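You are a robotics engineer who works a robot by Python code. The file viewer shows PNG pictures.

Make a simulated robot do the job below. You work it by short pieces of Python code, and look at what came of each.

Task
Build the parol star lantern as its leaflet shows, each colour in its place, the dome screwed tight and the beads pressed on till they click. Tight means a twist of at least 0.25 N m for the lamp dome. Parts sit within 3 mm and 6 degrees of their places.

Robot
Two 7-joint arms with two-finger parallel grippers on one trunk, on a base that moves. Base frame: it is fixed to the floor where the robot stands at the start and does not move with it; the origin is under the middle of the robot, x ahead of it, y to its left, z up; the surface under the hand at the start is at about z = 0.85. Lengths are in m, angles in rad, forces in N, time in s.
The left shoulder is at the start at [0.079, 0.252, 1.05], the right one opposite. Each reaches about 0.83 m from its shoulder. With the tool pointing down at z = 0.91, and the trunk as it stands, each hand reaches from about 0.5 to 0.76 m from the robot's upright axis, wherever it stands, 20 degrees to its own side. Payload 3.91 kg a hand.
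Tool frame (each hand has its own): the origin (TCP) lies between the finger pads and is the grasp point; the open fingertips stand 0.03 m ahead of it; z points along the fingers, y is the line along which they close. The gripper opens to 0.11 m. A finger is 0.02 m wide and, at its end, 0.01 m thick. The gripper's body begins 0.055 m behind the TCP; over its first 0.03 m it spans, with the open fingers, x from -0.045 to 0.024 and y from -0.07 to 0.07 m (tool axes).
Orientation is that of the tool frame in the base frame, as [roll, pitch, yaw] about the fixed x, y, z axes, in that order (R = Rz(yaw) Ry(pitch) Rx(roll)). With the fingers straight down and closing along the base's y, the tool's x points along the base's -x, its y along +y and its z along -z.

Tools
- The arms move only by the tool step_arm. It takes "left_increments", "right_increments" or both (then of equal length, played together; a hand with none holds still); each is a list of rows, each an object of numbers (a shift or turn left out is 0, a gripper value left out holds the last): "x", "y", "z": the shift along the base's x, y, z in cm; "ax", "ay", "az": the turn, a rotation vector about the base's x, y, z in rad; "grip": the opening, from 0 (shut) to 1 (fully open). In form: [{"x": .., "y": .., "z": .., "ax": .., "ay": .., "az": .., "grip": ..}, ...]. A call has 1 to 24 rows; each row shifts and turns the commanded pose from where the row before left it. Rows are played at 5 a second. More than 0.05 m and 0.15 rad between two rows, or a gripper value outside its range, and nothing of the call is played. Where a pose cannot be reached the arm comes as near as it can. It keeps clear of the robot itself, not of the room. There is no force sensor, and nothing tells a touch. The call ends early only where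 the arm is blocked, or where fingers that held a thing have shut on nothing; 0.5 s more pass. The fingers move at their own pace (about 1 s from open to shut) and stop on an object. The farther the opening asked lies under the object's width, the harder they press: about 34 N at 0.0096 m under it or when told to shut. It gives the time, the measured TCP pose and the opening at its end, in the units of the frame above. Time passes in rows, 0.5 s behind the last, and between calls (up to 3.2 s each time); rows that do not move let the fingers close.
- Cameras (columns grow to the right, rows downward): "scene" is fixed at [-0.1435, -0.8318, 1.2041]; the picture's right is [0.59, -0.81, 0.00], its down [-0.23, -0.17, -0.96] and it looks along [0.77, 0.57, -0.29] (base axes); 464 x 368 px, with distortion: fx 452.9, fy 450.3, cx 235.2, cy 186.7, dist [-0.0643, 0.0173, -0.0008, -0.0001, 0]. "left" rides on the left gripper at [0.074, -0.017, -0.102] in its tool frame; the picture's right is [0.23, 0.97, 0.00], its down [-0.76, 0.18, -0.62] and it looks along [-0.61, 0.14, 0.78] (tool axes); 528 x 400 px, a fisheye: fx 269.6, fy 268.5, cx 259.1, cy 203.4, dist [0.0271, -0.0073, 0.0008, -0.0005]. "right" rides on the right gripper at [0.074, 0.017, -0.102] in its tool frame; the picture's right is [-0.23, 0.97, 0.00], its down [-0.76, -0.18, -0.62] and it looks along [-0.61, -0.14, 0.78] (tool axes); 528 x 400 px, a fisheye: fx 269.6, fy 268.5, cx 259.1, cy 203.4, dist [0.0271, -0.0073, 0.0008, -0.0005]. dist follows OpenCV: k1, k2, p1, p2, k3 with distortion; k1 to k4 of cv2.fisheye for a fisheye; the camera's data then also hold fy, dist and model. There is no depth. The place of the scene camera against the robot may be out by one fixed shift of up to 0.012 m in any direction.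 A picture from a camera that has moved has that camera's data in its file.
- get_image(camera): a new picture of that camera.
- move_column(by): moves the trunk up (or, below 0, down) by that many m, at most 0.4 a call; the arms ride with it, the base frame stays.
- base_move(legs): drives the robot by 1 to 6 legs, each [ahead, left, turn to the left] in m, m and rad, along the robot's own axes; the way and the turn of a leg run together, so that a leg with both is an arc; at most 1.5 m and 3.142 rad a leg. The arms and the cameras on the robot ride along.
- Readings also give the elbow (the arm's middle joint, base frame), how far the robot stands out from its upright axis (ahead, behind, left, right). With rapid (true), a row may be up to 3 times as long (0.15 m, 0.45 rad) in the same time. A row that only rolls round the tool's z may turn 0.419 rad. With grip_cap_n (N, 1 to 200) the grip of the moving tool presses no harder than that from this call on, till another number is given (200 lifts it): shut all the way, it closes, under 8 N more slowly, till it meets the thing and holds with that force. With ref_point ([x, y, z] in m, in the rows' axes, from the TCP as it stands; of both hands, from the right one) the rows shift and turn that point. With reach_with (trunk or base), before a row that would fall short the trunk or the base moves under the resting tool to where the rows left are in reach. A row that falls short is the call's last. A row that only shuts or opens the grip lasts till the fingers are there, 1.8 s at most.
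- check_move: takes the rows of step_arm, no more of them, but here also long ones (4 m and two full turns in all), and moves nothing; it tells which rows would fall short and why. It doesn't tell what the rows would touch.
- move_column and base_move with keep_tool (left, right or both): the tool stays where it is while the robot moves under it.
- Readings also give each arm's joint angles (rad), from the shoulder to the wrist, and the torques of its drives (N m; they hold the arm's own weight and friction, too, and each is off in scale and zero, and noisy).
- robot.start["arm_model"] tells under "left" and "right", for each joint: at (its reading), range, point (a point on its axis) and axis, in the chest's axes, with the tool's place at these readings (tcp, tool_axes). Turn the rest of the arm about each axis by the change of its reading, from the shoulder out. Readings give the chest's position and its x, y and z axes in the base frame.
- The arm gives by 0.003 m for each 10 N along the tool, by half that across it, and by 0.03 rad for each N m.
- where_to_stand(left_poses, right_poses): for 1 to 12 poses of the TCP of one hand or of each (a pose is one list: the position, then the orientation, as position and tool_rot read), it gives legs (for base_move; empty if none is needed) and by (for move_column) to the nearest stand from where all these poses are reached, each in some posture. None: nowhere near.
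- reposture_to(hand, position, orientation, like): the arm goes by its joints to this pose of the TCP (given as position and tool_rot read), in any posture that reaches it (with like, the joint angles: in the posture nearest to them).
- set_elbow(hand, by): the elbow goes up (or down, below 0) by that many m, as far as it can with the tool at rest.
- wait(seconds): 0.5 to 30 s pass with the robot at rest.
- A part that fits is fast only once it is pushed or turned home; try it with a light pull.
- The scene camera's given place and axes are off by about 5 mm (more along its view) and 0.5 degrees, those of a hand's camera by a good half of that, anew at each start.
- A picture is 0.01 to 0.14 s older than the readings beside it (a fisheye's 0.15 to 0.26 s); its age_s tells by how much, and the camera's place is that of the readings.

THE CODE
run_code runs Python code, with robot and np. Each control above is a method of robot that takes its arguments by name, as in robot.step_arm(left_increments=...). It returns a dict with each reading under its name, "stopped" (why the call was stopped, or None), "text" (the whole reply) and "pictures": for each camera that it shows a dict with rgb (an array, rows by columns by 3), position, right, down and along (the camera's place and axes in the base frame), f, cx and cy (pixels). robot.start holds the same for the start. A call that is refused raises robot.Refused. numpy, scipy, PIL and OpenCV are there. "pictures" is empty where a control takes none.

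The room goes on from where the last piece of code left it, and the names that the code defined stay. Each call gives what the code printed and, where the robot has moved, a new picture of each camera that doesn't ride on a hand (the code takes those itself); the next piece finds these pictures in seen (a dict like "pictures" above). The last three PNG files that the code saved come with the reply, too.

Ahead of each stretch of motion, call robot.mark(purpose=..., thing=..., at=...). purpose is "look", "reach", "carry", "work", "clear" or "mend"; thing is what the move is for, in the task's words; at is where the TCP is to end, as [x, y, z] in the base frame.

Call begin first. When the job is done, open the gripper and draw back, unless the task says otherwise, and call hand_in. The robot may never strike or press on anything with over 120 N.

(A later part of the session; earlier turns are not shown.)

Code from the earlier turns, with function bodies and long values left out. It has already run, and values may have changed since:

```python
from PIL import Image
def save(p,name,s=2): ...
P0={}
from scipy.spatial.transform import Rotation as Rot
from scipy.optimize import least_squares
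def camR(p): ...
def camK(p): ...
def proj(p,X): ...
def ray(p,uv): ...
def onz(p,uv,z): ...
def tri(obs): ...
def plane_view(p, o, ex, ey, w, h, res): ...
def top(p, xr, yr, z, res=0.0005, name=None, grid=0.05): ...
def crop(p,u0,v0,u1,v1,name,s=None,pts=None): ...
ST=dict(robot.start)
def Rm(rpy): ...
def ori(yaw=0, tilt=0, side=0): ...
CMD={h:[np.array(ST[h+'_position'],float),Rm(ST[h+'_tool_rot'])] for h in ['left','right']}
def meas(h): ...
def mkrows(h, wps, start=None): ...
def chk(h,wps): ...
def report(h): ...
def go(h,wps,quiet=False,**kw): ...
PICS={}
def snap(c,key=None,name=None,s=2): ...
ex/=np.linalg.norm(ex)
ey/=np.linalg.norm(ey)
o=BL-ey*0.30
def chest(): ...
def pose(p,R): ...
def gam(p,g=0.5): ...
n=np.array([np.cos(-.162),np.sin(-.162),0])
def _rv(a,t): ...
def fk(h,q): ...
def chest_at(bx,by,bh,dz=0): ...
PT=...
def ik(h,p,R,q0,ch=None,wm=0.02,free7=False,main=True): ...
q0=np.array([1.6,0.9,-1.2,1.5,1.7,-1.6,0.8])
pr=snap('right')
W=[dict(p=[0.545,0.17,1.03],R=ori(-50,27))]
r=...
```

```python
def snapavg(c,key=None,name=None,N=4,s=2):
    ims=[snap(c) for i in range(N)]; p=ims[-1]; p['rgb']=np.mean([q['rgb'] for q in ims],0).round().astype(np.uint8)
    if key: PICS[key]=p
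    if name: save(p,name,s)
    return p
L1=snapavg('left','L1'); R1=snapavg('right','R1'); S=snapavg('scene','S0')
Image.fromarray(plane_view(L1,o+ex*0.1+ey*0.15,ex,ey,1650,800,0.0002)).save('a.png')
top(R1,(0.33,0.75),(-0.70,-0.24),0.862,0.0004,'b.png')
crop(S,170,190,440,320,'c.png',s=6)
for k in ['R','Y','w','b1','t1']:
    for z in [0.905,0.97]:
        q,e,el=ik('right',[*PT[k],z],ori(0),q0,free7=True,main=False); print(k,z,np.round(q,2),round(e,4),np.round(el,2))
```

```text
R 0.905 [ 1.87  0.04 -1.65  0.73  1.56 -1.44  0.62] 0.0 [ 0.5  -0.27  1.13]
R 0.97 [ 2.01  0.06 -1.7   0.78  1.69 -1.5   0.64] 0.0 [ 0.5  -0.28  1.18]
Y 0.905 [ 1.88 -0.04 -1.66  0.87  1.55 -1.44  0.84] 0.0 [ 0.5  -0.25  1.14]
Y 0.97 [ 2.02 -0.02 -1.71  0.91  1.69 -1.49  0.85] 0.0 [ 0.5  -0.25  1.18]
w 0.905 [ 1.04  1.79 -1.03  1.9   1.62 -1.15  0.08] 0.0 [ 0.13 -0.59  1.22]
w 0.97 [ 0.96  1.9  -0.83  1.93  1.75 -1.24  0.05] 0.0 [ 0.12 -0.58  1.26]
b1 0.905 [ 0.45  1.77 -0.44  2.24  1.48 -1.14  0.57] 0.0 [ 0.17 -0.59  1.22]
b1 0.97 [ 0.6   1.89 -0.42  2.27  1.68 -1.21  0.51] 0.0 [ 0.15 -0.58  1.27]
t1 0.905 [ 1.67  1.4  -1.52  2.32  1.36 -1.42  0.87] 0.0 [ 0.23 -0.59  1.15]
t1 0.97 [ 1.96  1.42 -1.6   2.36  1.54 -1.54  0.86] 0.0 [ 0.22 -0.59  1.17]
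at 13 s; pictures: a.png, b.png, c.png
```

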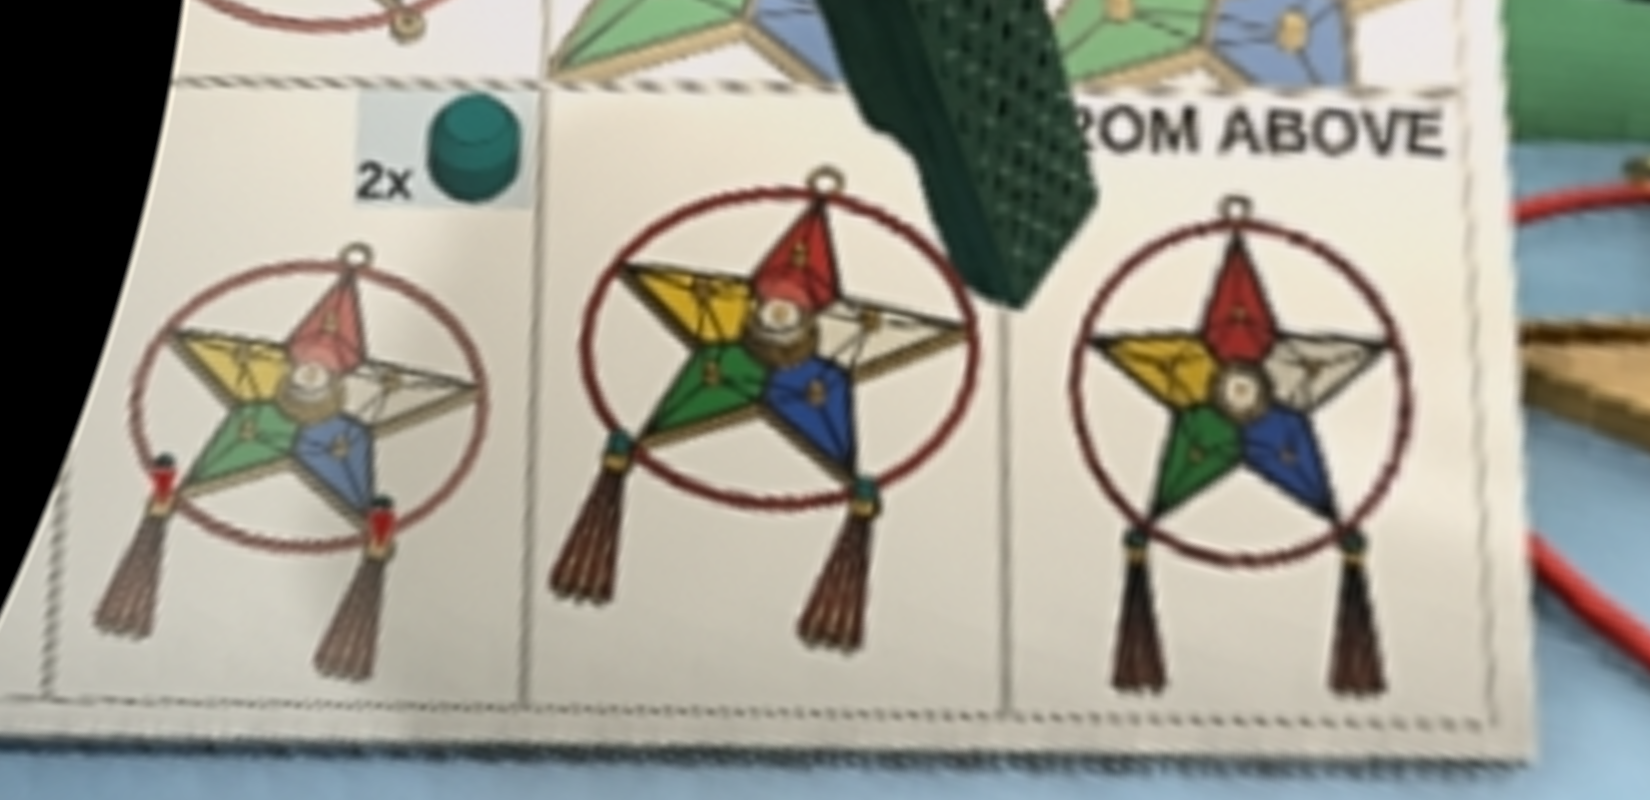

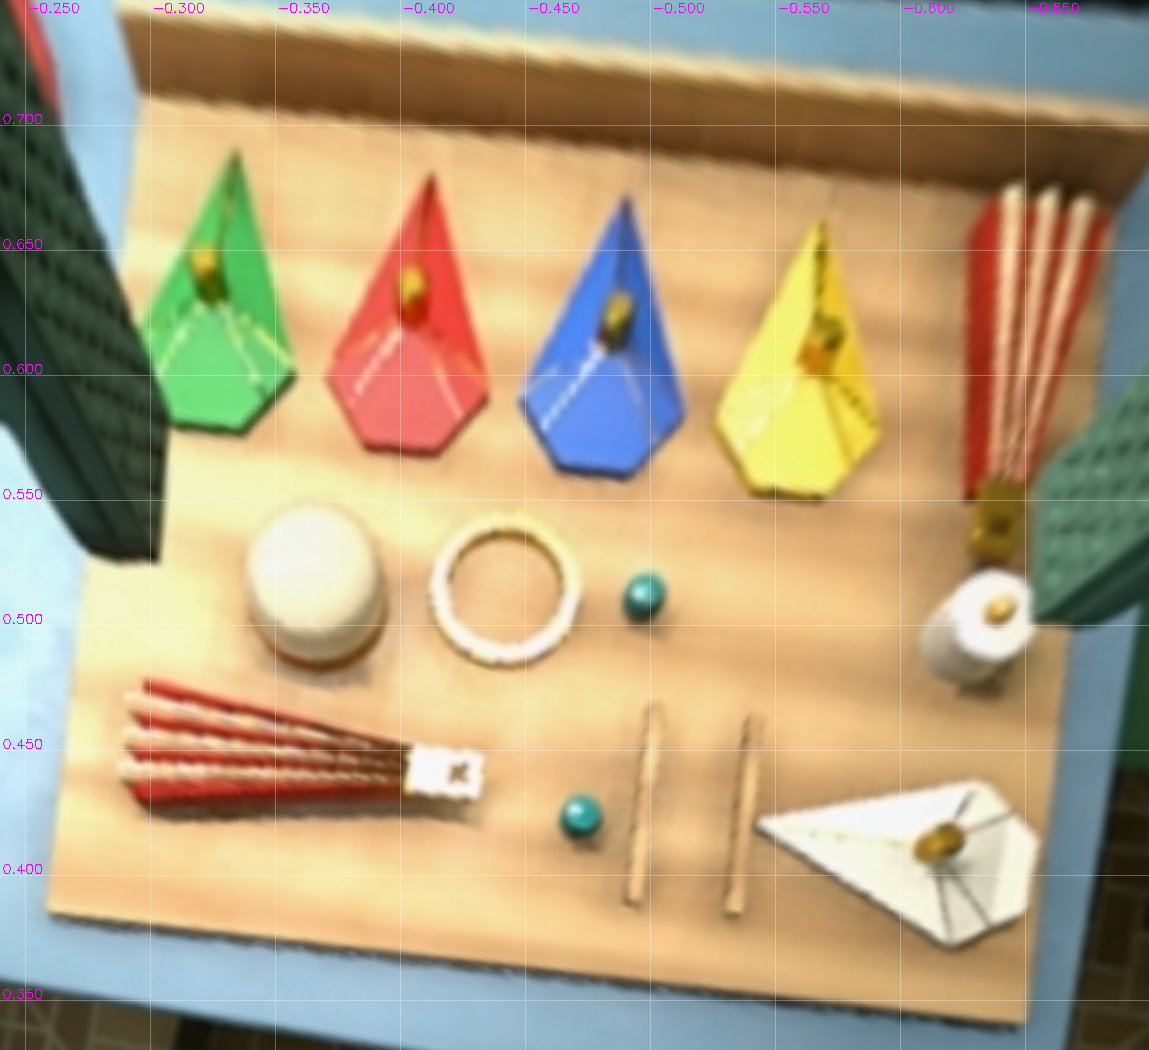

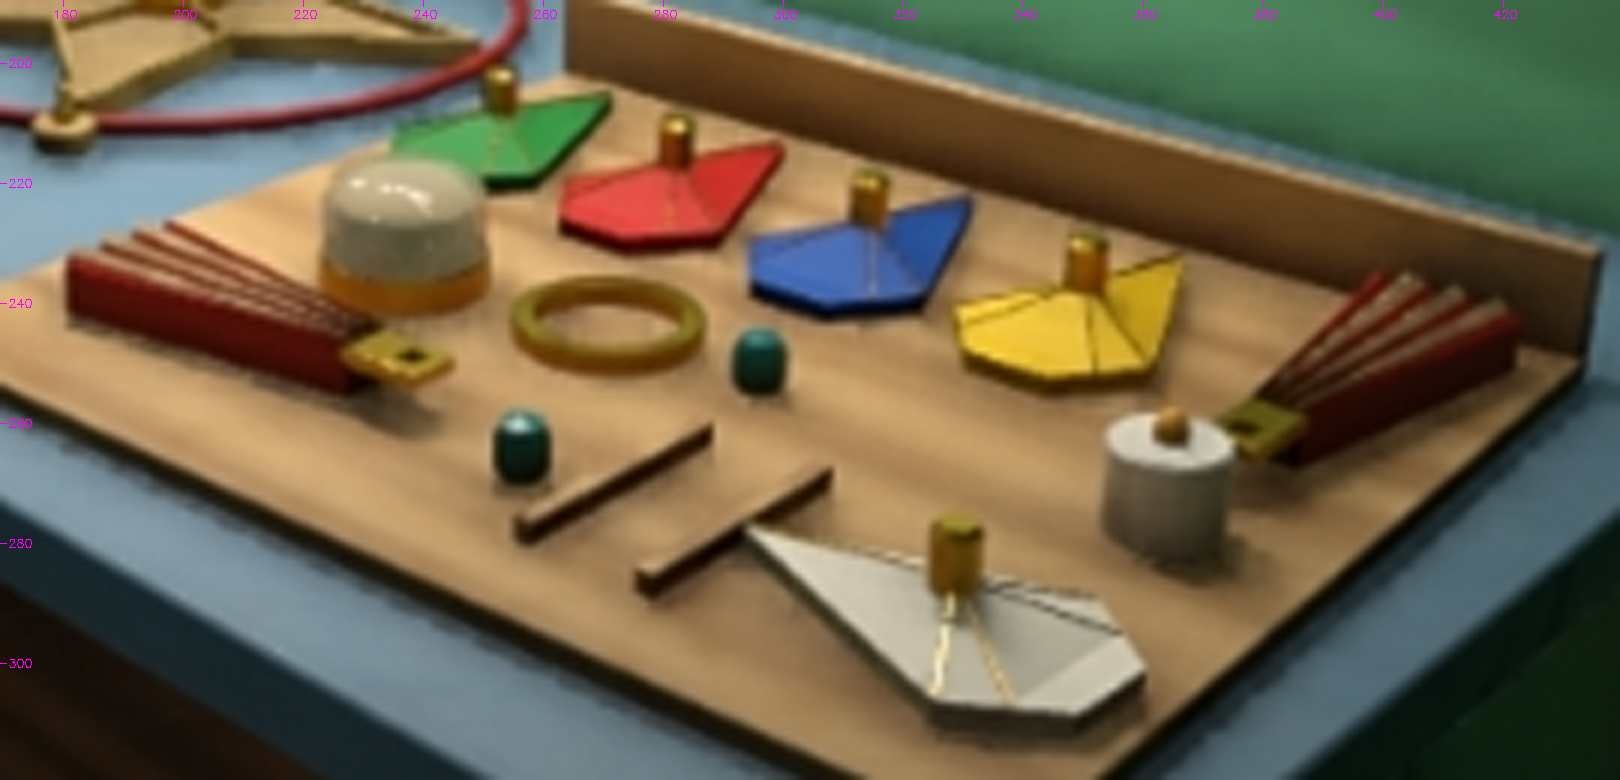

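```python
def sc(X,Y): return (170+X/6-.5,190+Y/6-.5)
def r1(i,j): return proj(R1,[0.75-j*0.0004,-0.24-i*0.0004,0.862])[0]
FE=dict(gk=((501,72),(204,258)),rk=((676,122),(411,279)),bk=((869,178),(619,304)),yk=((1087,240),(830,330)),wk=((957,523),(948,838)),
 gt=((610,92),(237,146)),rt=((783,142),(433,171)),bt=((973,196),(628,193)),yt=((1185,254),(823,217)),wt=((743,523),(753,823)),
 b1=((522,448),(580,816)),b2=((759,362),(644,597)),flame=((1171,426),(1000,609)),ring=((609,316),(506,588)),e1=((410,355),(459,772)),e2=((1244,427),(998,524)),
 s1=((524,520),(633,903)),s2=((647,574),(734,913)),s3=((708,427),(655,705)),s4=((828,470),(756,716)))
for k,(a,b) in FE.items():
    X,e=tri([(S,sc(*a)),(R1,r1(*b))]); print(k,np.round(X,4),e)
crop(S,120,165,270,225,'a.png',s=10)
top(L1,(0.52,0.90),(-0.30,0.08),0.862,0.0004,'b.png')
top(R1,(0.52,0.90),(-0.30,0.08),0.862,0.0004,'c.png')
```

```text
gk [ 0.6158 -0.3269  0.8971] [array([ 1.6, -0.6]), array([ 1.1, -1.7])]
rk [ 0.6084 -0.4026  0.8967] [array([ 1.6, -0.7]), array([ 1. , -1.7])]
bk [ 0.5994 -0.4787  0.8965] [array([ 1.5, -0.9]), array([ 0.9, -1.7])]
yk [ 0.5898 -0.5558  0.8969] [array([ 1.5, -1. ]), array([ 0.8, -1.6])]
wk [ 0.4051 -0.5998  0.8951] [array([ 1.9, -1. ]), array([ 0.9, -1.7])]
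gt [ 0.6769 -0.3348  0.8743] [array([ 1.5, -0.7]), array([ 1. , -1.6])]
rt [ 0.6687 -0.4111  0.8733] [array([ 1.3, -0.7]), array([ 0.8, -1.3])]
bt [ 0.6611 -0.4871  0.8725] [array([ 1.1, -0.7]), array([ 0.6, -1.2])]
yt [ 0.6528 -0.5637  0.8722] [array([ 0.8, -0.6]), array([ 0.4, -0.8])]
wt [ 0.4168 -0.5363  0.8699] [array([ 1.8, -0.7]), array([ 0.9, -1.7])]
b1 [ 0.4187 -0.4678  0.8704] [array([ 2.3, -0.7]), array([ 1.3, -2.2])]
b2 [ 0.5041 -0.493   0.8714] [array([ 1.8, -0.8]), array([ 1. , -1.8])]
flame [ 0.4902 -0.6203  0.8928] [array([ 1.6, -1. ]), array([ 0.8, -1.5])]
ring [ 0.5082 -0.4392  0.8704] [array([ 1.8, -0.6]), array([ 1.1, -1.8])]
e1 [ 0.433  -0.4201  0.8799] [array([ 2.3, -0.6]), array([ 1.4, -2.3])]
e2 [ 0.529  -0.6272  0.879 ] [array([ 1.4, -1. ]), array([ 0.7, -1.3])]
s1 [ 0.3856 -0.4895  0.8692] [array([ 1.8, -0.5]), array([ 1. , -1.7])]
s2 [ 0.3816 -0.5291  0.8685] [array([ 2. , -0.7]), array([ 1. , -1.8])]
s3 [ 0.4639 -0.4986  0.8676] [array([ 1.5, -0.6]), array([ 0.8, -1.5])]
s4 [ 0.4595 -0.5382  0.868 ] [array([ 1.6, -0.7]), array([ 0.8, -1.5])]
at 13 s; pictures: a.png, b.png, c.png
```

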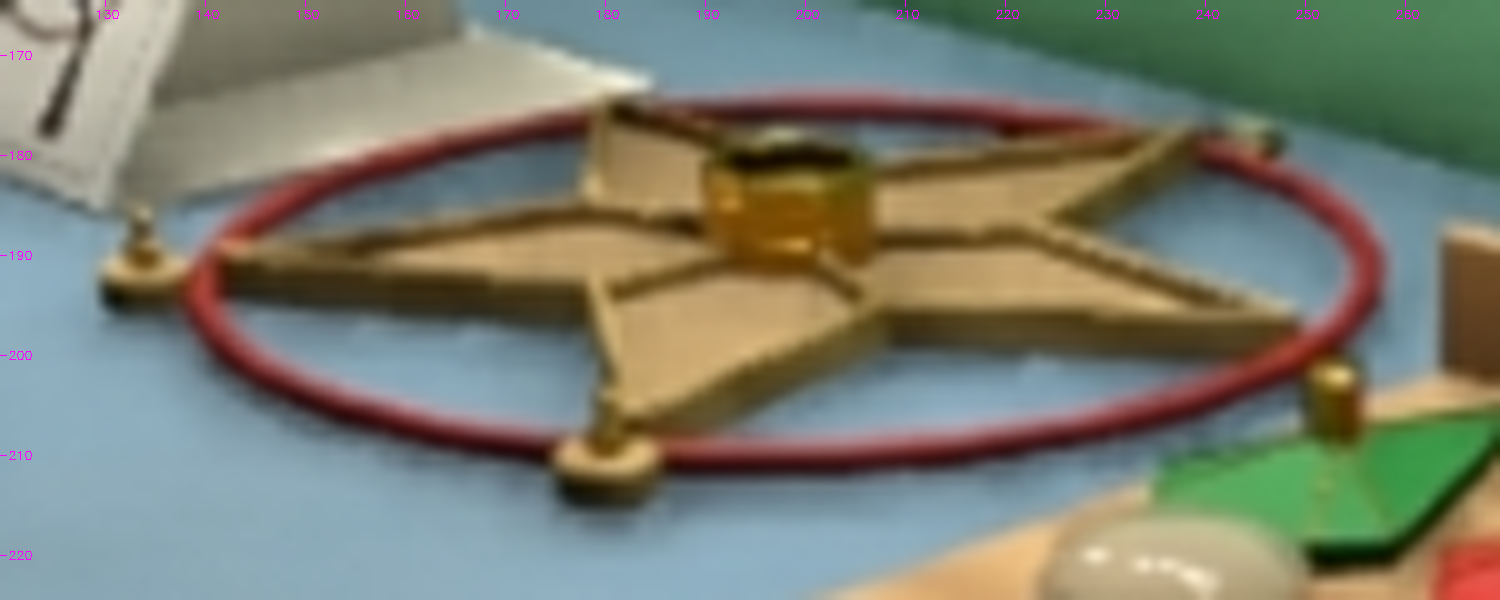

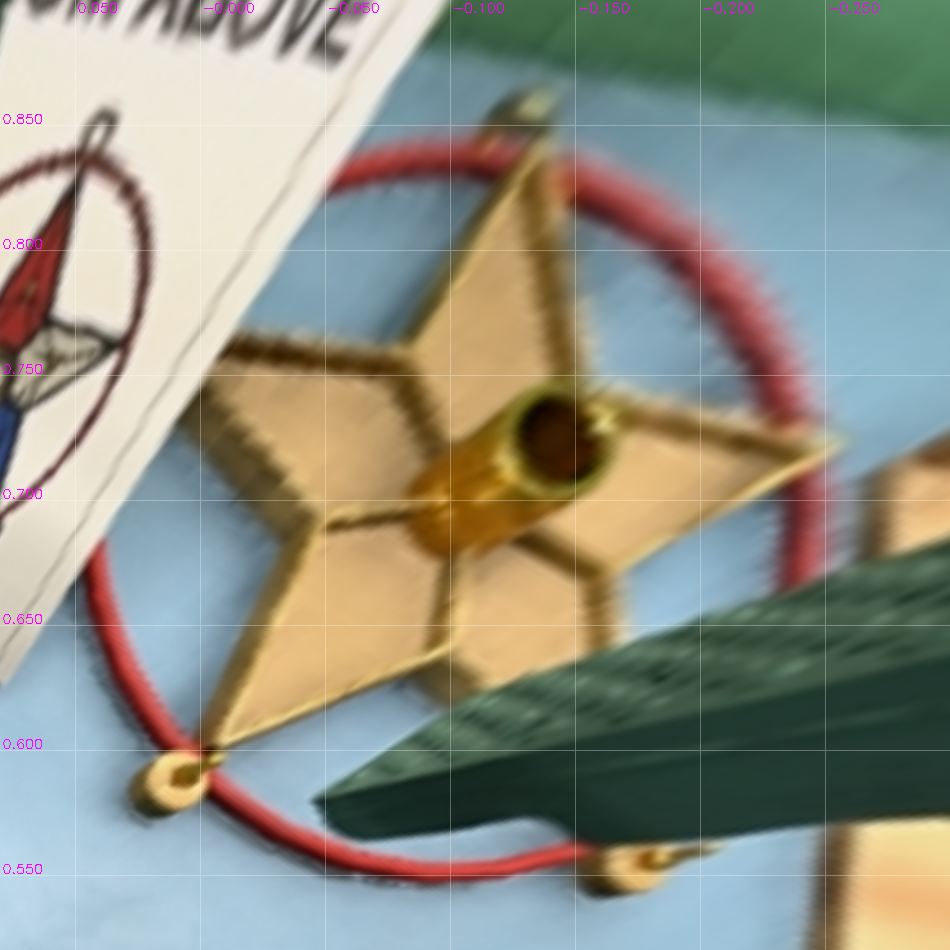

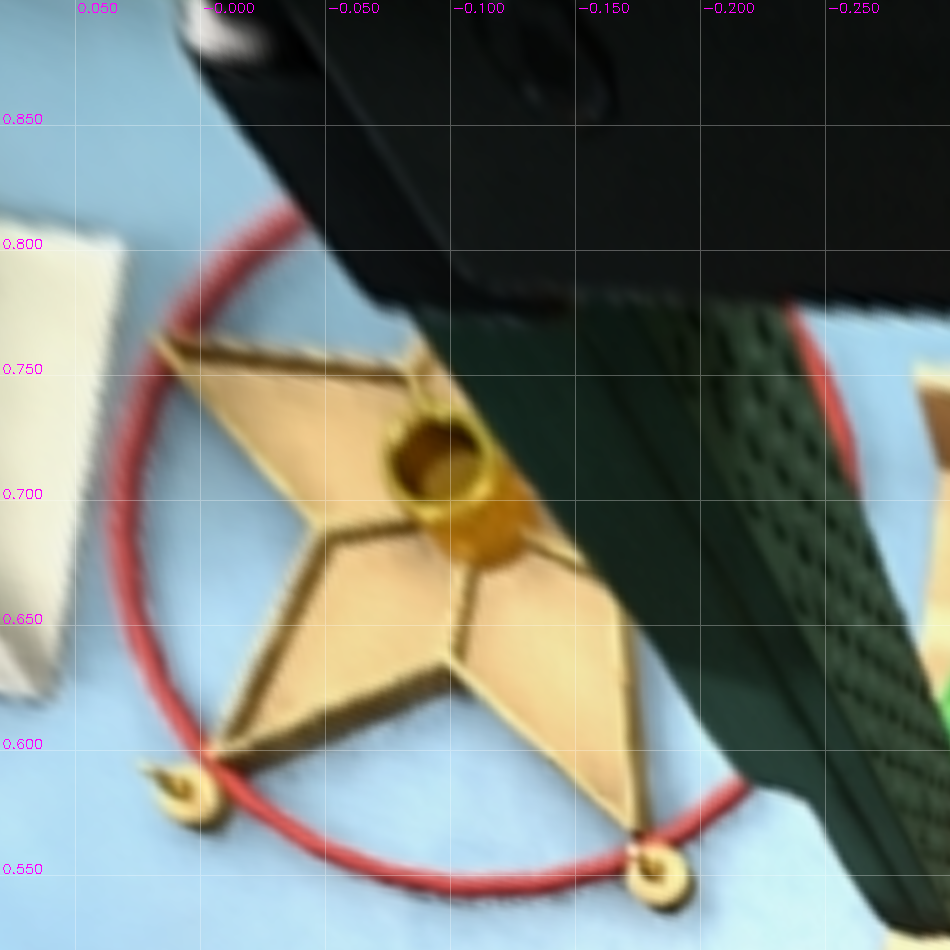

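```python
tp=[0.595,-0.402,1.0]; tR=ori(-5)
q,e,el=ik('right',tp,tR,q0,main=True); print(q,e,el)
robot.mark(purpose='reach',thing='red point',at=tp)
r=robot.reposture_to(hand='right',position=tp,orientation=[float(x) for x in tR.as_euler('xyz')],like=[float(x) for x in q]); ST.update(r); print(r['text'])
CMD['right']=[np.array(tp),tR]; report('right')
R2=snapavg('right','R2','a.png',s=3)
top(R2,(0.50,0.75),(-0.62,-0.24),0.868,0.0003,'b.png')
```

```text
[ 2.15582118  1.08093594 -1.74669597  1.7804495   1.6487177  -1.53560198
  0.70798787] 3.3684297895249887e-06 [ 0.32775684 -0.55619097  1.19857028]
time_s: 16.4
left_position: [0.5451, 0.1689, 1.0328]
left_tool_rot: [-3.139, 0.472, 2.264]
left_finger_gap: 0.1099
left_joint angles: [2.129, 1.175, -1.621, 2.4, -1.667, 1.157, -2.684]
left_joint torques: [9.52, -1.05, 6.21, -1.99, -0.24, -0.67, 0.03]
left_elbow: [0.3749, 0.5244, 1.193]
right_position: [0.5945, -0.4009, 0.9998]
right_tool_rot: [-3.14, -0.004, 3.053]
right_finger_gap: 0.1097
right_joint angles: [2.094, 1.082, -1.665, 1.777, 1.627, -1.573, 0.71]
right_joint torques: [14.12, -1.75, 8.34, -0.59, 0.07, 0.01, -0.05]
right_elbow: [0.3264, -0.5549, 1.1909]
trunk travel left (down, up): [-0.431, 0.083]
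robot x, y, heading: [0.1247, -0.0078, -0.069]
stands out: [0.544, 0.28, 0.61, 0.601]
chest position: [0.1664, -0.0118, 1.1793]
chest axes: [[0.9163, -0.0645, -0.3953], [0.0702, 0.9975, 0.0], [0.3943, -0.0277, 0.9186]]
right t 16.4 pos [ 0.5945 -0.4009  0.9998] err mm [-0.5  1.1 -0.2] rot err deg [-0.07  0.24 -0.08] gap 0.1097 
  q [2.094, 1.082, -1.665, 1.777, 1.627, -1.573, 0.71] tau [14.12, -1.75, 8.34, -0.59, 0.07, 0.01, -0.05] stopped None
at 16 s; pictures: scene, a.png, b.png
```

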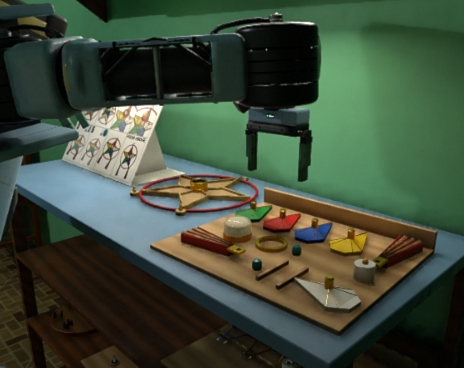

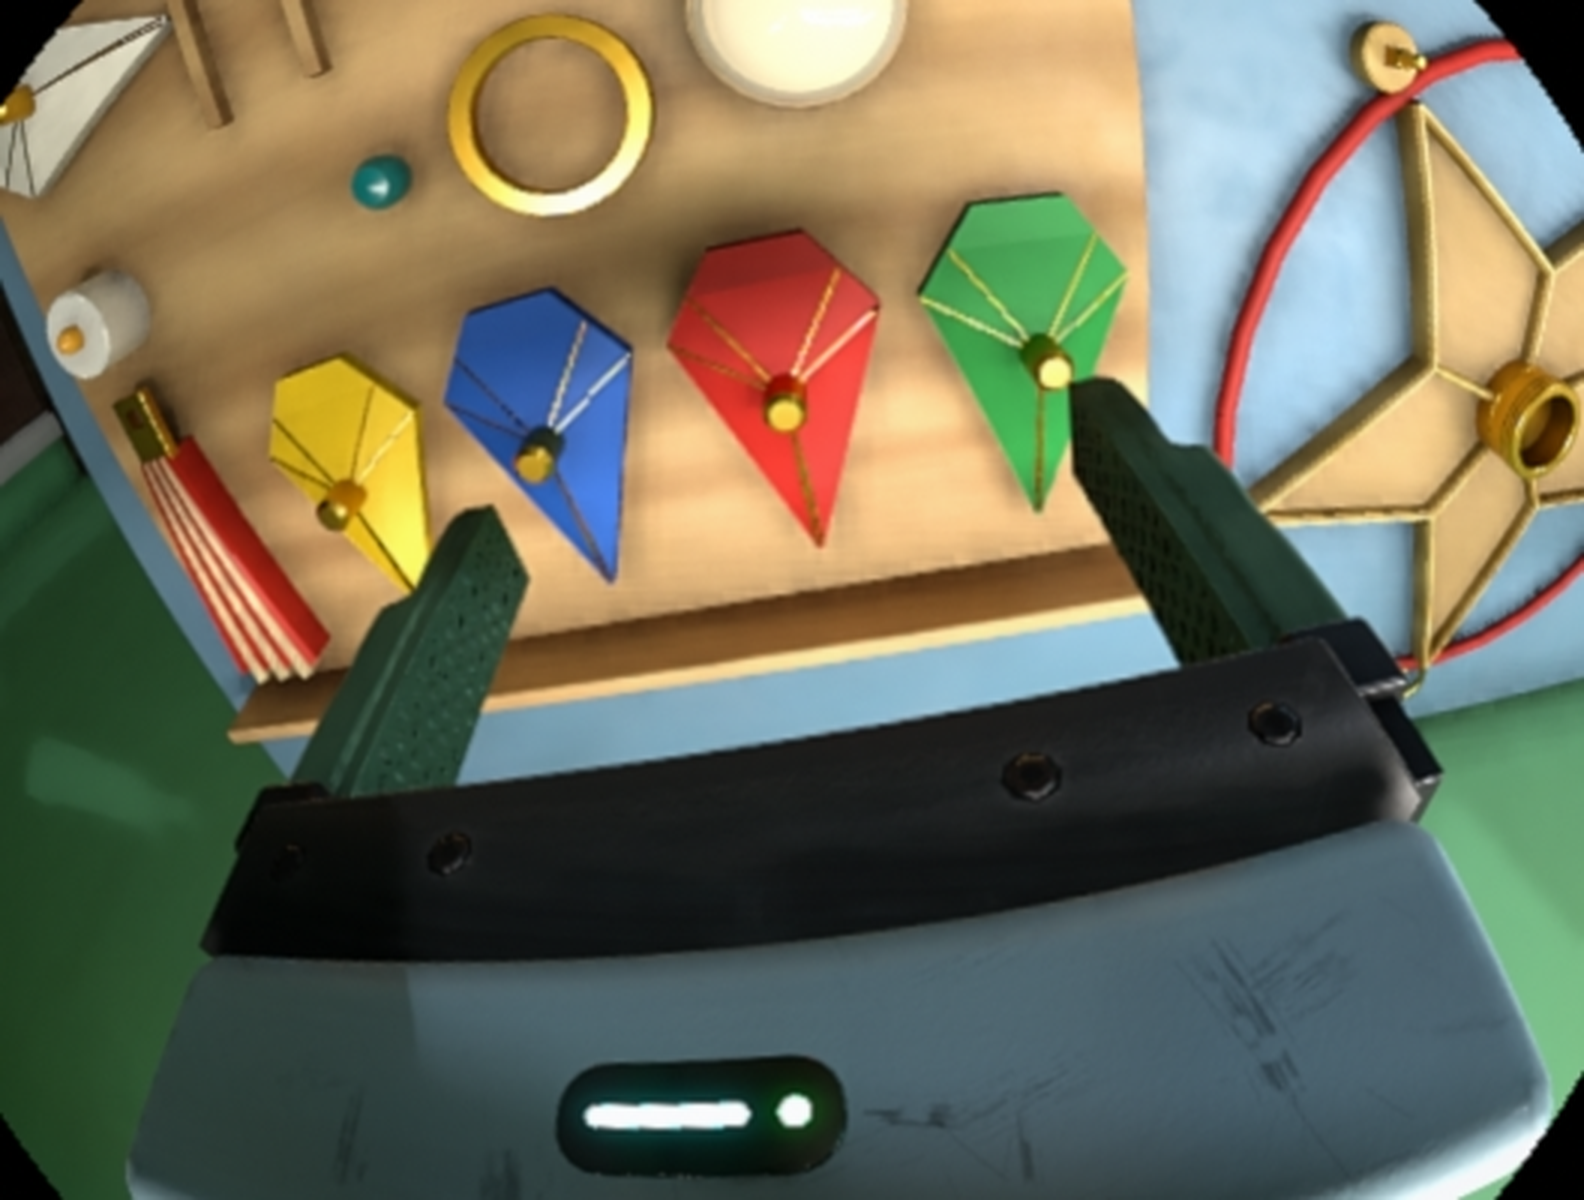

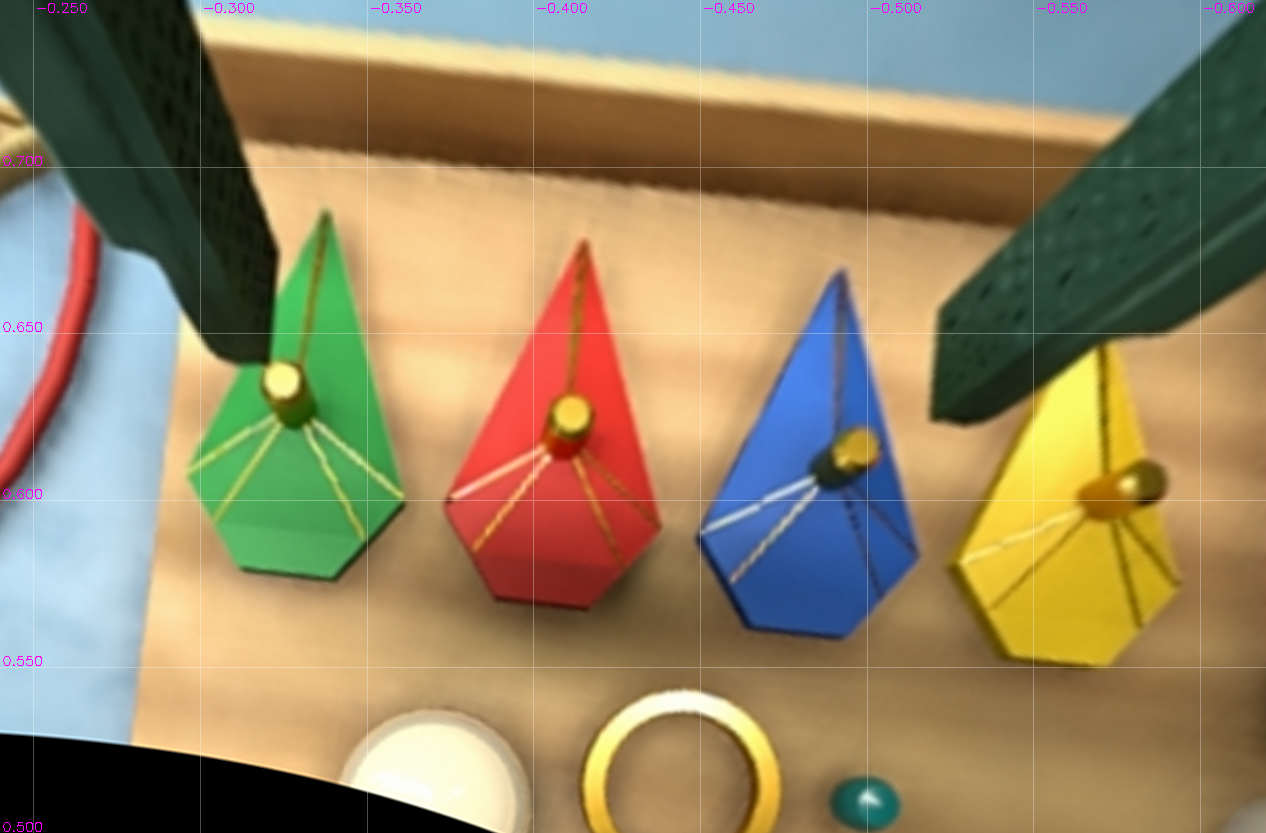

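```python
def tool2w(p,X): t,R=p['tcp']; return t+R.apply(X)
FT=np.array([[0.01,0.05485,0.03],[-0.01,0.05485,0.03],[0.01,-0.05485,0.03],[-0.01,-0.05485,0.03],[0.01,0.06485,0.03],[0.01,-0.06485,0.03]])
uv=proj(R2,tool2w(R2,FT)); print(uv)
crop(gam(R1,0.6),340,110,420,190,'a.png',pts=uv); crop(gam(R2,0.6),115,150,195,230,'b.png',pts=uv)
t,R=R2['tcp']; print(R.inv().apply(R2['position']-t), R.inv().as_matrix()@camR(R2))
t,R=R1['tcp']; print(R.inv().apply(R1['position']-t), R.inv().as_matrix()@camR(R1))
crop(R2,430,0,528,170,'c.png',s=7)
```

```text
[[356.11608778 125.7311765 ]
 [357.52080643 156.80255547]
 [168.10217878 164.54285169]
 [180.70840187 190.92621418]
 [373.01503889 123.16381429]
 [153.85692255 168.25753448]]
[ 0.07307541  0.01536675 -0.10393314] [[-0.22756643 -0.76113911 -0.60735556]
 [ 0.97376207 -0.17724947 -0.14272373]
 [ 0.00097916 -0.62389894  0.78150442]]
[ 0.07200113  0.01912418 -0.10429498] [[-0.2272973  -0.76159175 -0.60688874]
 [ 0.97382466 -0.17698508 -0.14262472]
 [ 0.00121156 -0.62342143  0.78188506]]
at 16 s; pictures: a.png, b.png, c.png
```

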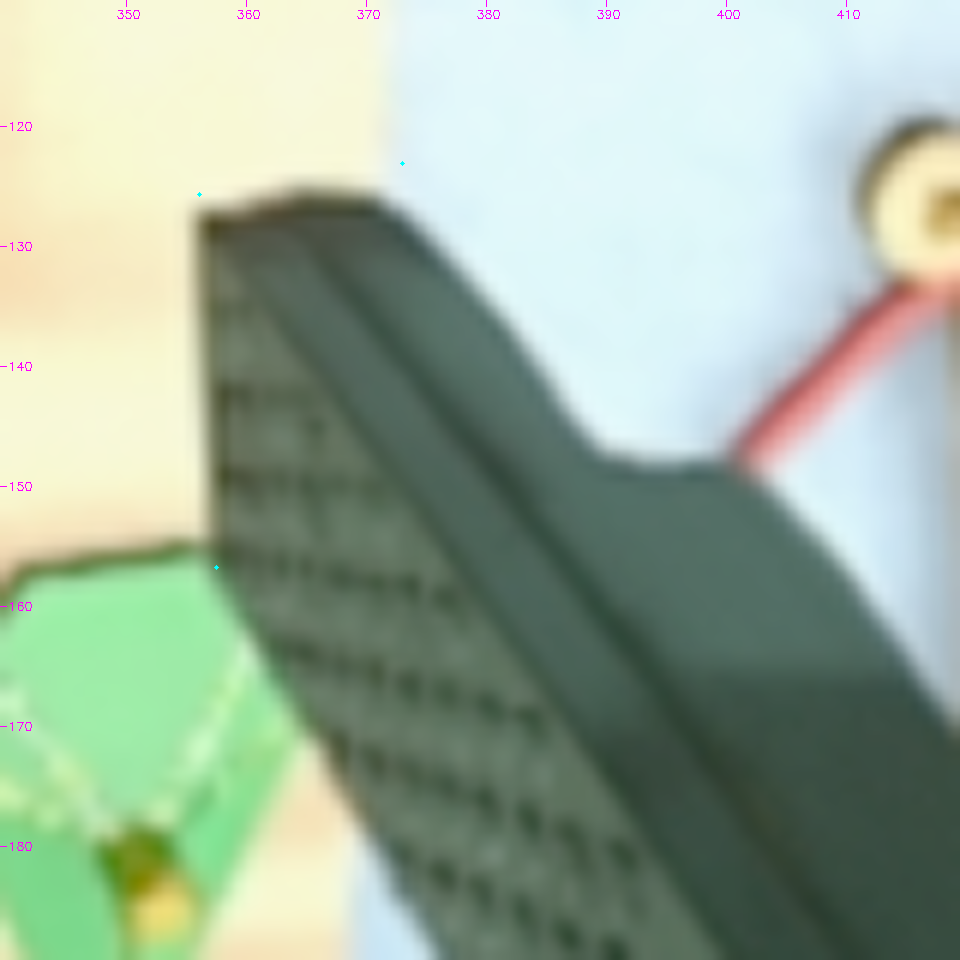

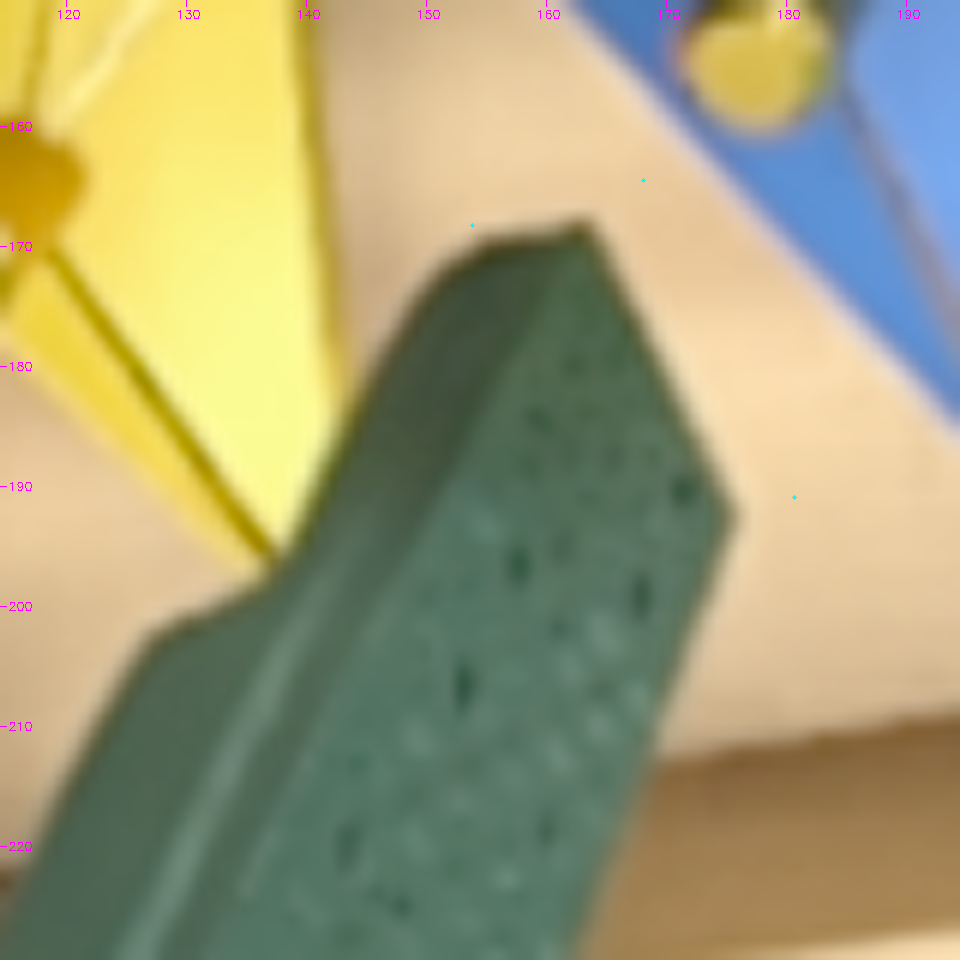

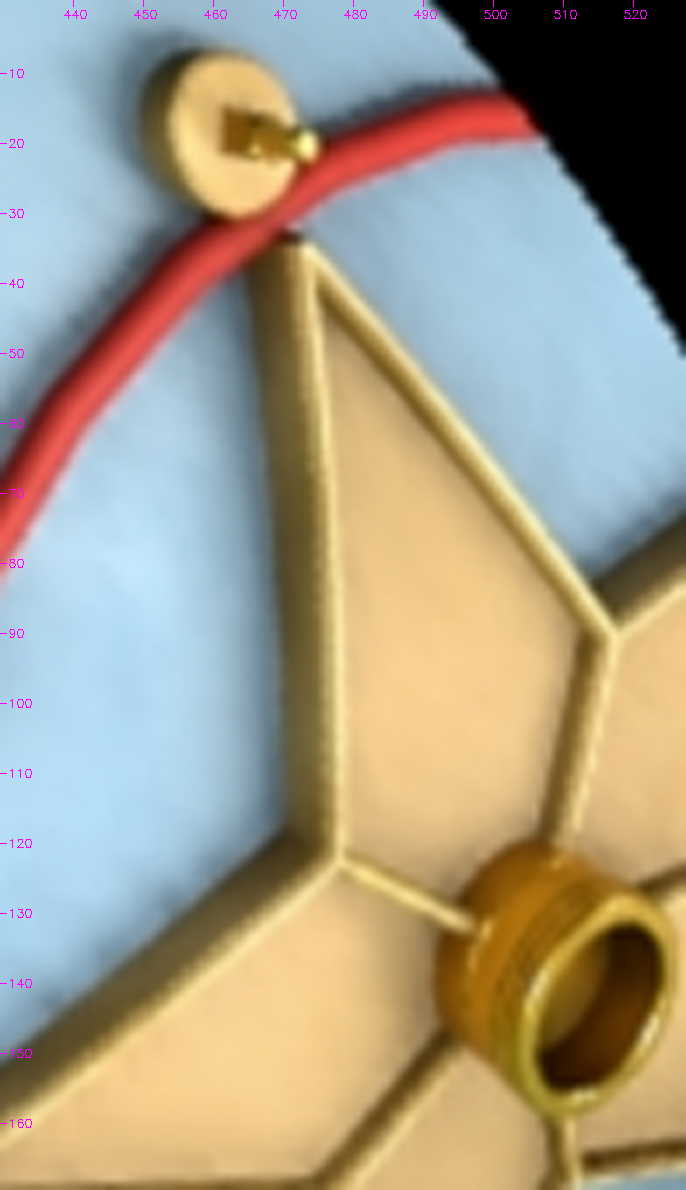

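```python
for i in range(2):
    r=robot.get_image(camera='right'); print(r['text']); print(r['pictures']['right']['position'],R2['position'],R2['tcp'][0])
c,Rc=chest(); a,B,_,_=fk('right',ST['right_joint angles']); print(c+Rc@a)
for k in ['leaf1','L1']:
    p=PICS[k]; t,R=p['tcp']; print(R.inv().apply(p['position']-t))
```

```text
taken
[ 0.5235 -0.379   1.104 ] [ 0.5235 -0.379   1.104 ] [ 0.5945 -0.4009  0.9998]
taken
[ 0.5235 -0.379   1.104 ] [ 0.5235 -0.379   1.104 ] [ 0.5945 -0.4009  0.9998]
[ 0.59501663 -0.40204036  1.0007926 ]
[ 0.07386843 -0.01725463 -0.10390198]
[ 0.0740965  -0.01605788 -0.10211809]
at 16 s; pictures: none, as the robot has not moved
```

```python
P0['left']['tcp']=(np.array(robot.start['left_position']),Rm(robot.start['left_tool_rot']))
P0['right']['tcp']=(np.array(robot.start['right_position']),Rm(robot.start['right_tool_rot']))
PICS['L0']=P0['left']; PICS['R0']=P0['right']; PICS['Lleaf']=PICS['leaf1']
OBS={}
def ob(pic,d,s=1,off=(0,0)):
    for k,(X,Y) in d.items(): OBS[(pic,k)]=np.array([off[0]+(X+.5)/s-.5,off[1]+(Y+.5)/s-.5])
def obtop(pic,d,x1,y1,z,res,p=None):
    for k,(i,j) in d.items(): OBS[(pic,k)]=proj(p or PICS[pic],[x1-j*res,y1-i*res,z])[0]
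ob('S0',{k:v[0] for k,v in FE.items()},6,(170,190))
obtop('R1',{k:v[1] for k,v in FE.items()},0.75,-0.24,0.862,0.0004)
ob('R2',dict(gk=(1053,372),rk=(786,413),bk=(533,464),yk=(332,514),gt=(1039,514),rt=(821,549),bt=(613,585),wt=(171,15),b2=(381,182),flame=(69,340),ring=(551,114)),3)
ob('R2',dict(p2=(309,146),hub=(598,1005),i_gb=(617,634),i_bw=(341,860)),7,(430,0))
ob('R2',dict(i_wr=(1433,514),i_ry=(1533,503)),3)
ob('R0',dict(rk=(591,467),bk=(517,473),gk=(665,459),wt=(403,324),b1=(479,308),b2=(478,392),ring=(535,382)),2)
obtop('R1',dict(p1=(143,767),p2=(637,851),hub=(438,461),i_gb=(448,657),i_yg=(320,524),i_ry=(410,372)),0.90,0.08,0.862,0.0004)
obtop('L1',dict(hub=(560,438),i_gb=(452,650),i_yg=(314,514),i_ry=(405,355),i_bw=(606,568)),0.90,0.08,0.862,0.0004)
ob('S0',dict(p1=(141,210),p2=(607,396),hub=(788,158),i_gb=(597,282),i_bw=(885,291),i_yg=(592,199),i_wr=(1040,219)),10,(120,165))
ob('L0',dict(b1=(48,104),b2=(38,199),ring=(82,204),hub=(411,443),i_gb=(434,380),i_bw=(357,396),i_yg=(485,437)),2)
FOBS=[([0.0096,0.05485,0.03],(356.0,127.0)),([-0.0096,0.05485,0.03],(357.3,156.5)),([0.0096,-0.05485,0.03],(163.3,167.3)),([-0.0096,-0.05485,0.03],(176.2,192.7))]
MNT={'R':(np.array([0.074,0.017,-0.102]),R2['tcp'][1].inv().as_matrix()@camR(R2)),'L':(np.array([0.074,-0.017,-0.102]),L1['tcp'][1].inv().as_matrix()@camR(L1))}
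def mkcam(p,pos,M):
    q=dict(p); q['position']=pos; q['right'],q['down'],q['along']=M.T; return q
def corr(p,c,m,d=np.zeros(6),mode='tcp'):
    if c=='S': return mkcam(p,p['position']+m[:3],Rot.from_rotvec(m[3:]).as_matrix()@camR(p))
    t,R=p['tcp']; R=R.as_matrix()
    if mode=='cam': R=camR(p)@MNT[c][1].T; t=p['position']-R@MNT[c][0]
    t=t+d[:3]; R=Rot.from_rotvec(d[3:]).as_matrix()@R
    q=mkcam(p,t+R@(MNT[c][0]+m[:3]),R@Rot.from_rotvec(m[3:]).as_matrix()@MNT[c][1]); q['tcp']=(t,Rot.from_matrix(R)); return q
def toolcam(m,c='R'): return mkcam(R2,MNT[c][0]+m[:3],Rot.from_rotvec(m[3:]).as_matrix()@MNT[c][1])
MAP={};CAM={};MC={}
def BA(mode='tcp',sp=0.001,sr=0.002,verbose=True):
    pics=sorted({a for a,b in OBS}); names=sorted({b for a,b in OBS if sum((x,b) in OBS for x in pics)>1})
    X0=[tri([(PICS[a],OBS[a,b]) for a in pics if (a,b) in OBS])[0] for b in names]
    x0=np.r_[np.zeros(18+6*len(pics)),np.ravel(X0)]
    idx={a:[i for i,b in enumerate(names) if (a,b) in OBS] for a in pics}; UV={a:np.array([OBS[a,names[i]] for i in idx[a]]) for a in pics}
    def f(x,out=False):
        m=dict(zip('RLS',x[:18].reshape(3,6))); D=x[18:18+6*len(pics)].reshape(-1,6); X=x[18+6*len(pics):].reshape(-1,3); res=[]
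        for a,d in zip(pics,D):
            cam=corr(PICS[a],a[0],m[a[0]],d,mode); e=proj(cam,X[idx[a]])-UV[a]; res+= [e.ravel()/0.4,d[:3]/sp,d[3:]/sr]
            if out:
                CAM[a]=cam
                if verbose: print(a,'d',np.round(d[:3]*1000,1),np.round(np.degrees(d[3:]),2),'rms',round(np.sqrt((e**2).mean()),2),[(names[i],np.round(k,1)) for i,k in zip(idx[a],e) if abs(k).max()>0.9])
        for c in 'RL': res+=[m[c][:3]/0.0025,m[c][3:]/0.005]
        res+=[m['S'][:3]/0.008,m['S'][3:]/0.008]
        e=proj(toolcam(m['R']),[a for a,b in FOBS])-np.array([b for a,b in FOBS]); res.append(e.ravel()/0.5)
        if out:
            MAP.update(dict(zip(names,X))); MC.update(m)
            if verbose:
                print('fing',np.round(e,1).tolist())
                for c in m: print(c,np.round(m[c][:3]*1000,1),np.round(np.degrees(m[c][3:]),2))
        return np.concatenate(res)
    s=least_squares(f,x0,loss='soft_l1',f_scale=2,x_scale=0.001); f(s.x,True); print(mode,'cost',s.cost)
for mode in ['cam','tcp']:
    BA(mode); print({k:np.round(v,4).tolist() for k,v in MAP.items()})
```

```text
L0 d [0.7 0.2 0.2] [ 0.02 -0.05 -0.03] rms 0.38 [('i_bw', array([1. , 0.2]))]
L1 d [-0.4 -0.2 -0.3] [-0.02  0.06 -0.04] rms 0.42 []
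R0 d [-0.2 -0.4  0.9] [ 0.04 -0.13 -0.22] rms 0.38 []
R1 d [-0.2 -0.5 -0.6] [-0.05  0.07  0.06] rms 0.25 []
R2 d [-0.   1.1 -0.1] [-0.   -0.    0.15] rms 0.19 []
S0 d [-0.  0.  0.] [ 0. -0.  0.] rms 0.22 [('i_wr', array([-0.9, -0.2]))]
fing [[-0.1, -0.3], [-0.1, 0.7], [0.2, -0.2], [0.0, -0.1]]
R [-1.3 -0.4  2.7] [-0.08 -0.55  0.1 ]
L [-4.1 -1.5  0.4] [ 0.43 -0.3   0.35]
S [ 6.6 -5.6 -0.6] [-0.03  0.06 -0.19]
cam cost 49.72363973889864
{'b1': [0.4261, -0.4718, 0.8669], 'b2': [0.5128, -0.4974, 0.8676], 'bk': [0.6082, -0.4831, 0.892], 'bt': [0.6736, -0.4914, 0.8666], 'e1': [0.4404, -0.4239, 0.8764], 'e2': [0.5373, -0.6327, 0.8744], 'flame': [0.4975, -0.6257, 0.8888], 'gk': [0.6266, -0.33, 0.8917], 'gt': [0.6901, -0.3371, 0.8683], 'hub': [0.6972, -0.1159, 0.8861], 'i_bw': [0.6692, -0.1697, 0.8678], 'i_gb': [0.6368, -0.1051, 0.8676], 'i_ry': [0.7533, -0.0885, 0.8655], 'i_wr': [0.7385, -0.161, 0.869], 'i_yg': [0.6917, -0.0516, 0.8661], 'p1': [0.5859, 0.002, 0.8794], 'p2': [0.5547, -0.1848, 0.8771], 'ring': [0.5171, -0.4425, 0.8652], 'rk': [0.6174, -0.4066, 0.8921], 'rt': [0.6819, -0.4144, 0.8673], 's1': [0.3926, -0.4934, 0.8657], 's2': [0.3885, -0.5332, 0.8648], 's3': [0.4717, -0.5028, 0.8635], 's4': [0.4671, -0.5427, 0.8638], 'wk': [0.4118, -0.6046, 0.8912], 'wt': [0.4245, -0.5407, 0.8659], 'yk': [0.5995, -0.5605, 0.8913], 'yt': [0.664, -0.569, 0.8668]}
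L0 d [0.7 0.3 0.1] [ 0.03 -0.05 -0.03] rms 0.39 [('i_bw', array([1. , 0.2]))]
L1 d [-0.4 -0.2 -0.3] [-0.02  0.06 -0.04] rms 0.38 []
R0 d [-0.3 -0.   0.6] [ 0.07 -0.1  -0.19] rms 0.38 []
R1 d [ 0.1  0.2 -0.3] [-0.02  0.05  0.09] rms 0.24 []
R2 d [-0.1 -0.1 -0. ] [-0.03  0.    0.14] rms 0.19 []
S0 d [ 0.  0. -0.] [0. 0. 0.] rms 0.22 [('i_wr', array([-0.9, -0.2]))]
fing [[-0.1, -0.2], [-0.1, 0.7], [0.2, -0.3], [-0.0, -0.1]]
R [-1.3 -1.1  2.5] [-0.28 -0.55 -0.03]
L [-2.8 -1.2  0.9] [ 0.32 -0.2   0.34]
S [ 4.6 -9.1 -3.3] [ 0.17  0.08 -0.07]
tcp cost 46.72950993067617
{'b1': [0.425, -0.4719, 0.8643], 'b2': [0.512, -0.4974, 0.8647], 'bk': [0.6077, -0.4829, 0.8892], 'bt': [0.6734, -0.491, 0.8638], 'e1': [0.4392, -0.4239, 0.874], 'e2': [0.5369, -0.633, 0.8711], 'flame': [0.497, -0.6261, 0.8856], 'gk': [0.6258, -0.3292, 0.8895], 'gt': [0.6896, -0.3361, 0.866], 'hub': [0.6962, -0.1143, 0.8845], 'i_bw': [0.6683, -0.1682, 0.866], 'i_gb': [0.6356, -0.1035, 0.8661], 'i_ry': [0.7522, -0.0868, 0.8642], 'i_wr': [0.7378, -0.1593, 0.8672], 'i_yg': [0.6904, -0.0499, 0.8649], 'p1': [0.5842, 0.0036, 0.8783], 'p2': [0.5533, -0.1837, 0.8753], 'ring': [0.5162, -0.4422, 0.8625], 'rk': [0.6168, -0.4061, 0.8896], 'rt': [0.6815, -0.4137, 0.8646], 's1': [0.3914, -0.4936, 0.863], 's2': [0.3875, -0.5335, 0.8619], 's3': [0.4708, -0.5028, 0.8607], 's4': [0.4663, -0.5429, 0.8609], 'wk': [0.411, -0.6051, 0.8881], 'wt': [0.4235, -0.5409, 0.8629], 'yk': [0.5991, -0.5606, 0.8883], 'yt': [0.6639, -0.5688, 0.8637]}
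at 16 s; pictures: none, as the robot has not moved
```

```python
def C(p,c='R'): return corr(p,c,MC[c])
def shot(key,name=None,s=3,c='right'):
    p=snapavg(c,key,name,s=s); q=C(p,c[0].upper()); CAM[key]=q; return q
tp=[0.6168,-0.4061,0.909]
robot.mark(purpose='reach',thing='red point',at=tp)
go('right',[dict(p=[0.6168,-0.4061,0.935],R=ori(-6.5),g=0.034,v=0.02),dict(p=tp,v=0.01)])
p=shot('R3','a.png')
crop(p,190,90,340,220,'b.png',pts=proj(p,[MAP['rk'],MAP['rt']]))
s=shot('S1',c='scene'); crop(s,250,180,320,240,'c.png',pts=proj(s,[MAP['rk']]+list(tool2w(p,[[0.01,.017,.03],[0.01,-.017,.03],[0.01,-.027,.03],[-0.01,-.027,.03]]))))
```

```text
right t 18.3 pos [ 0.6161 -0.4066  0.9084] err mm [-0.7 -0.5 -0.6] rot err deg [ 0.31 -0.09 -0.07] gap 0.0337 
  q [1.934, 1.018, -1.731, 1.653, 1.536, -1.375, 0.684] tau [14.81, 0.35, 8.17, 0.31, 0.0, 0.14, -0.05] stopped None
at 18 s; pictures: scene, a.png, b.png, c.png
```

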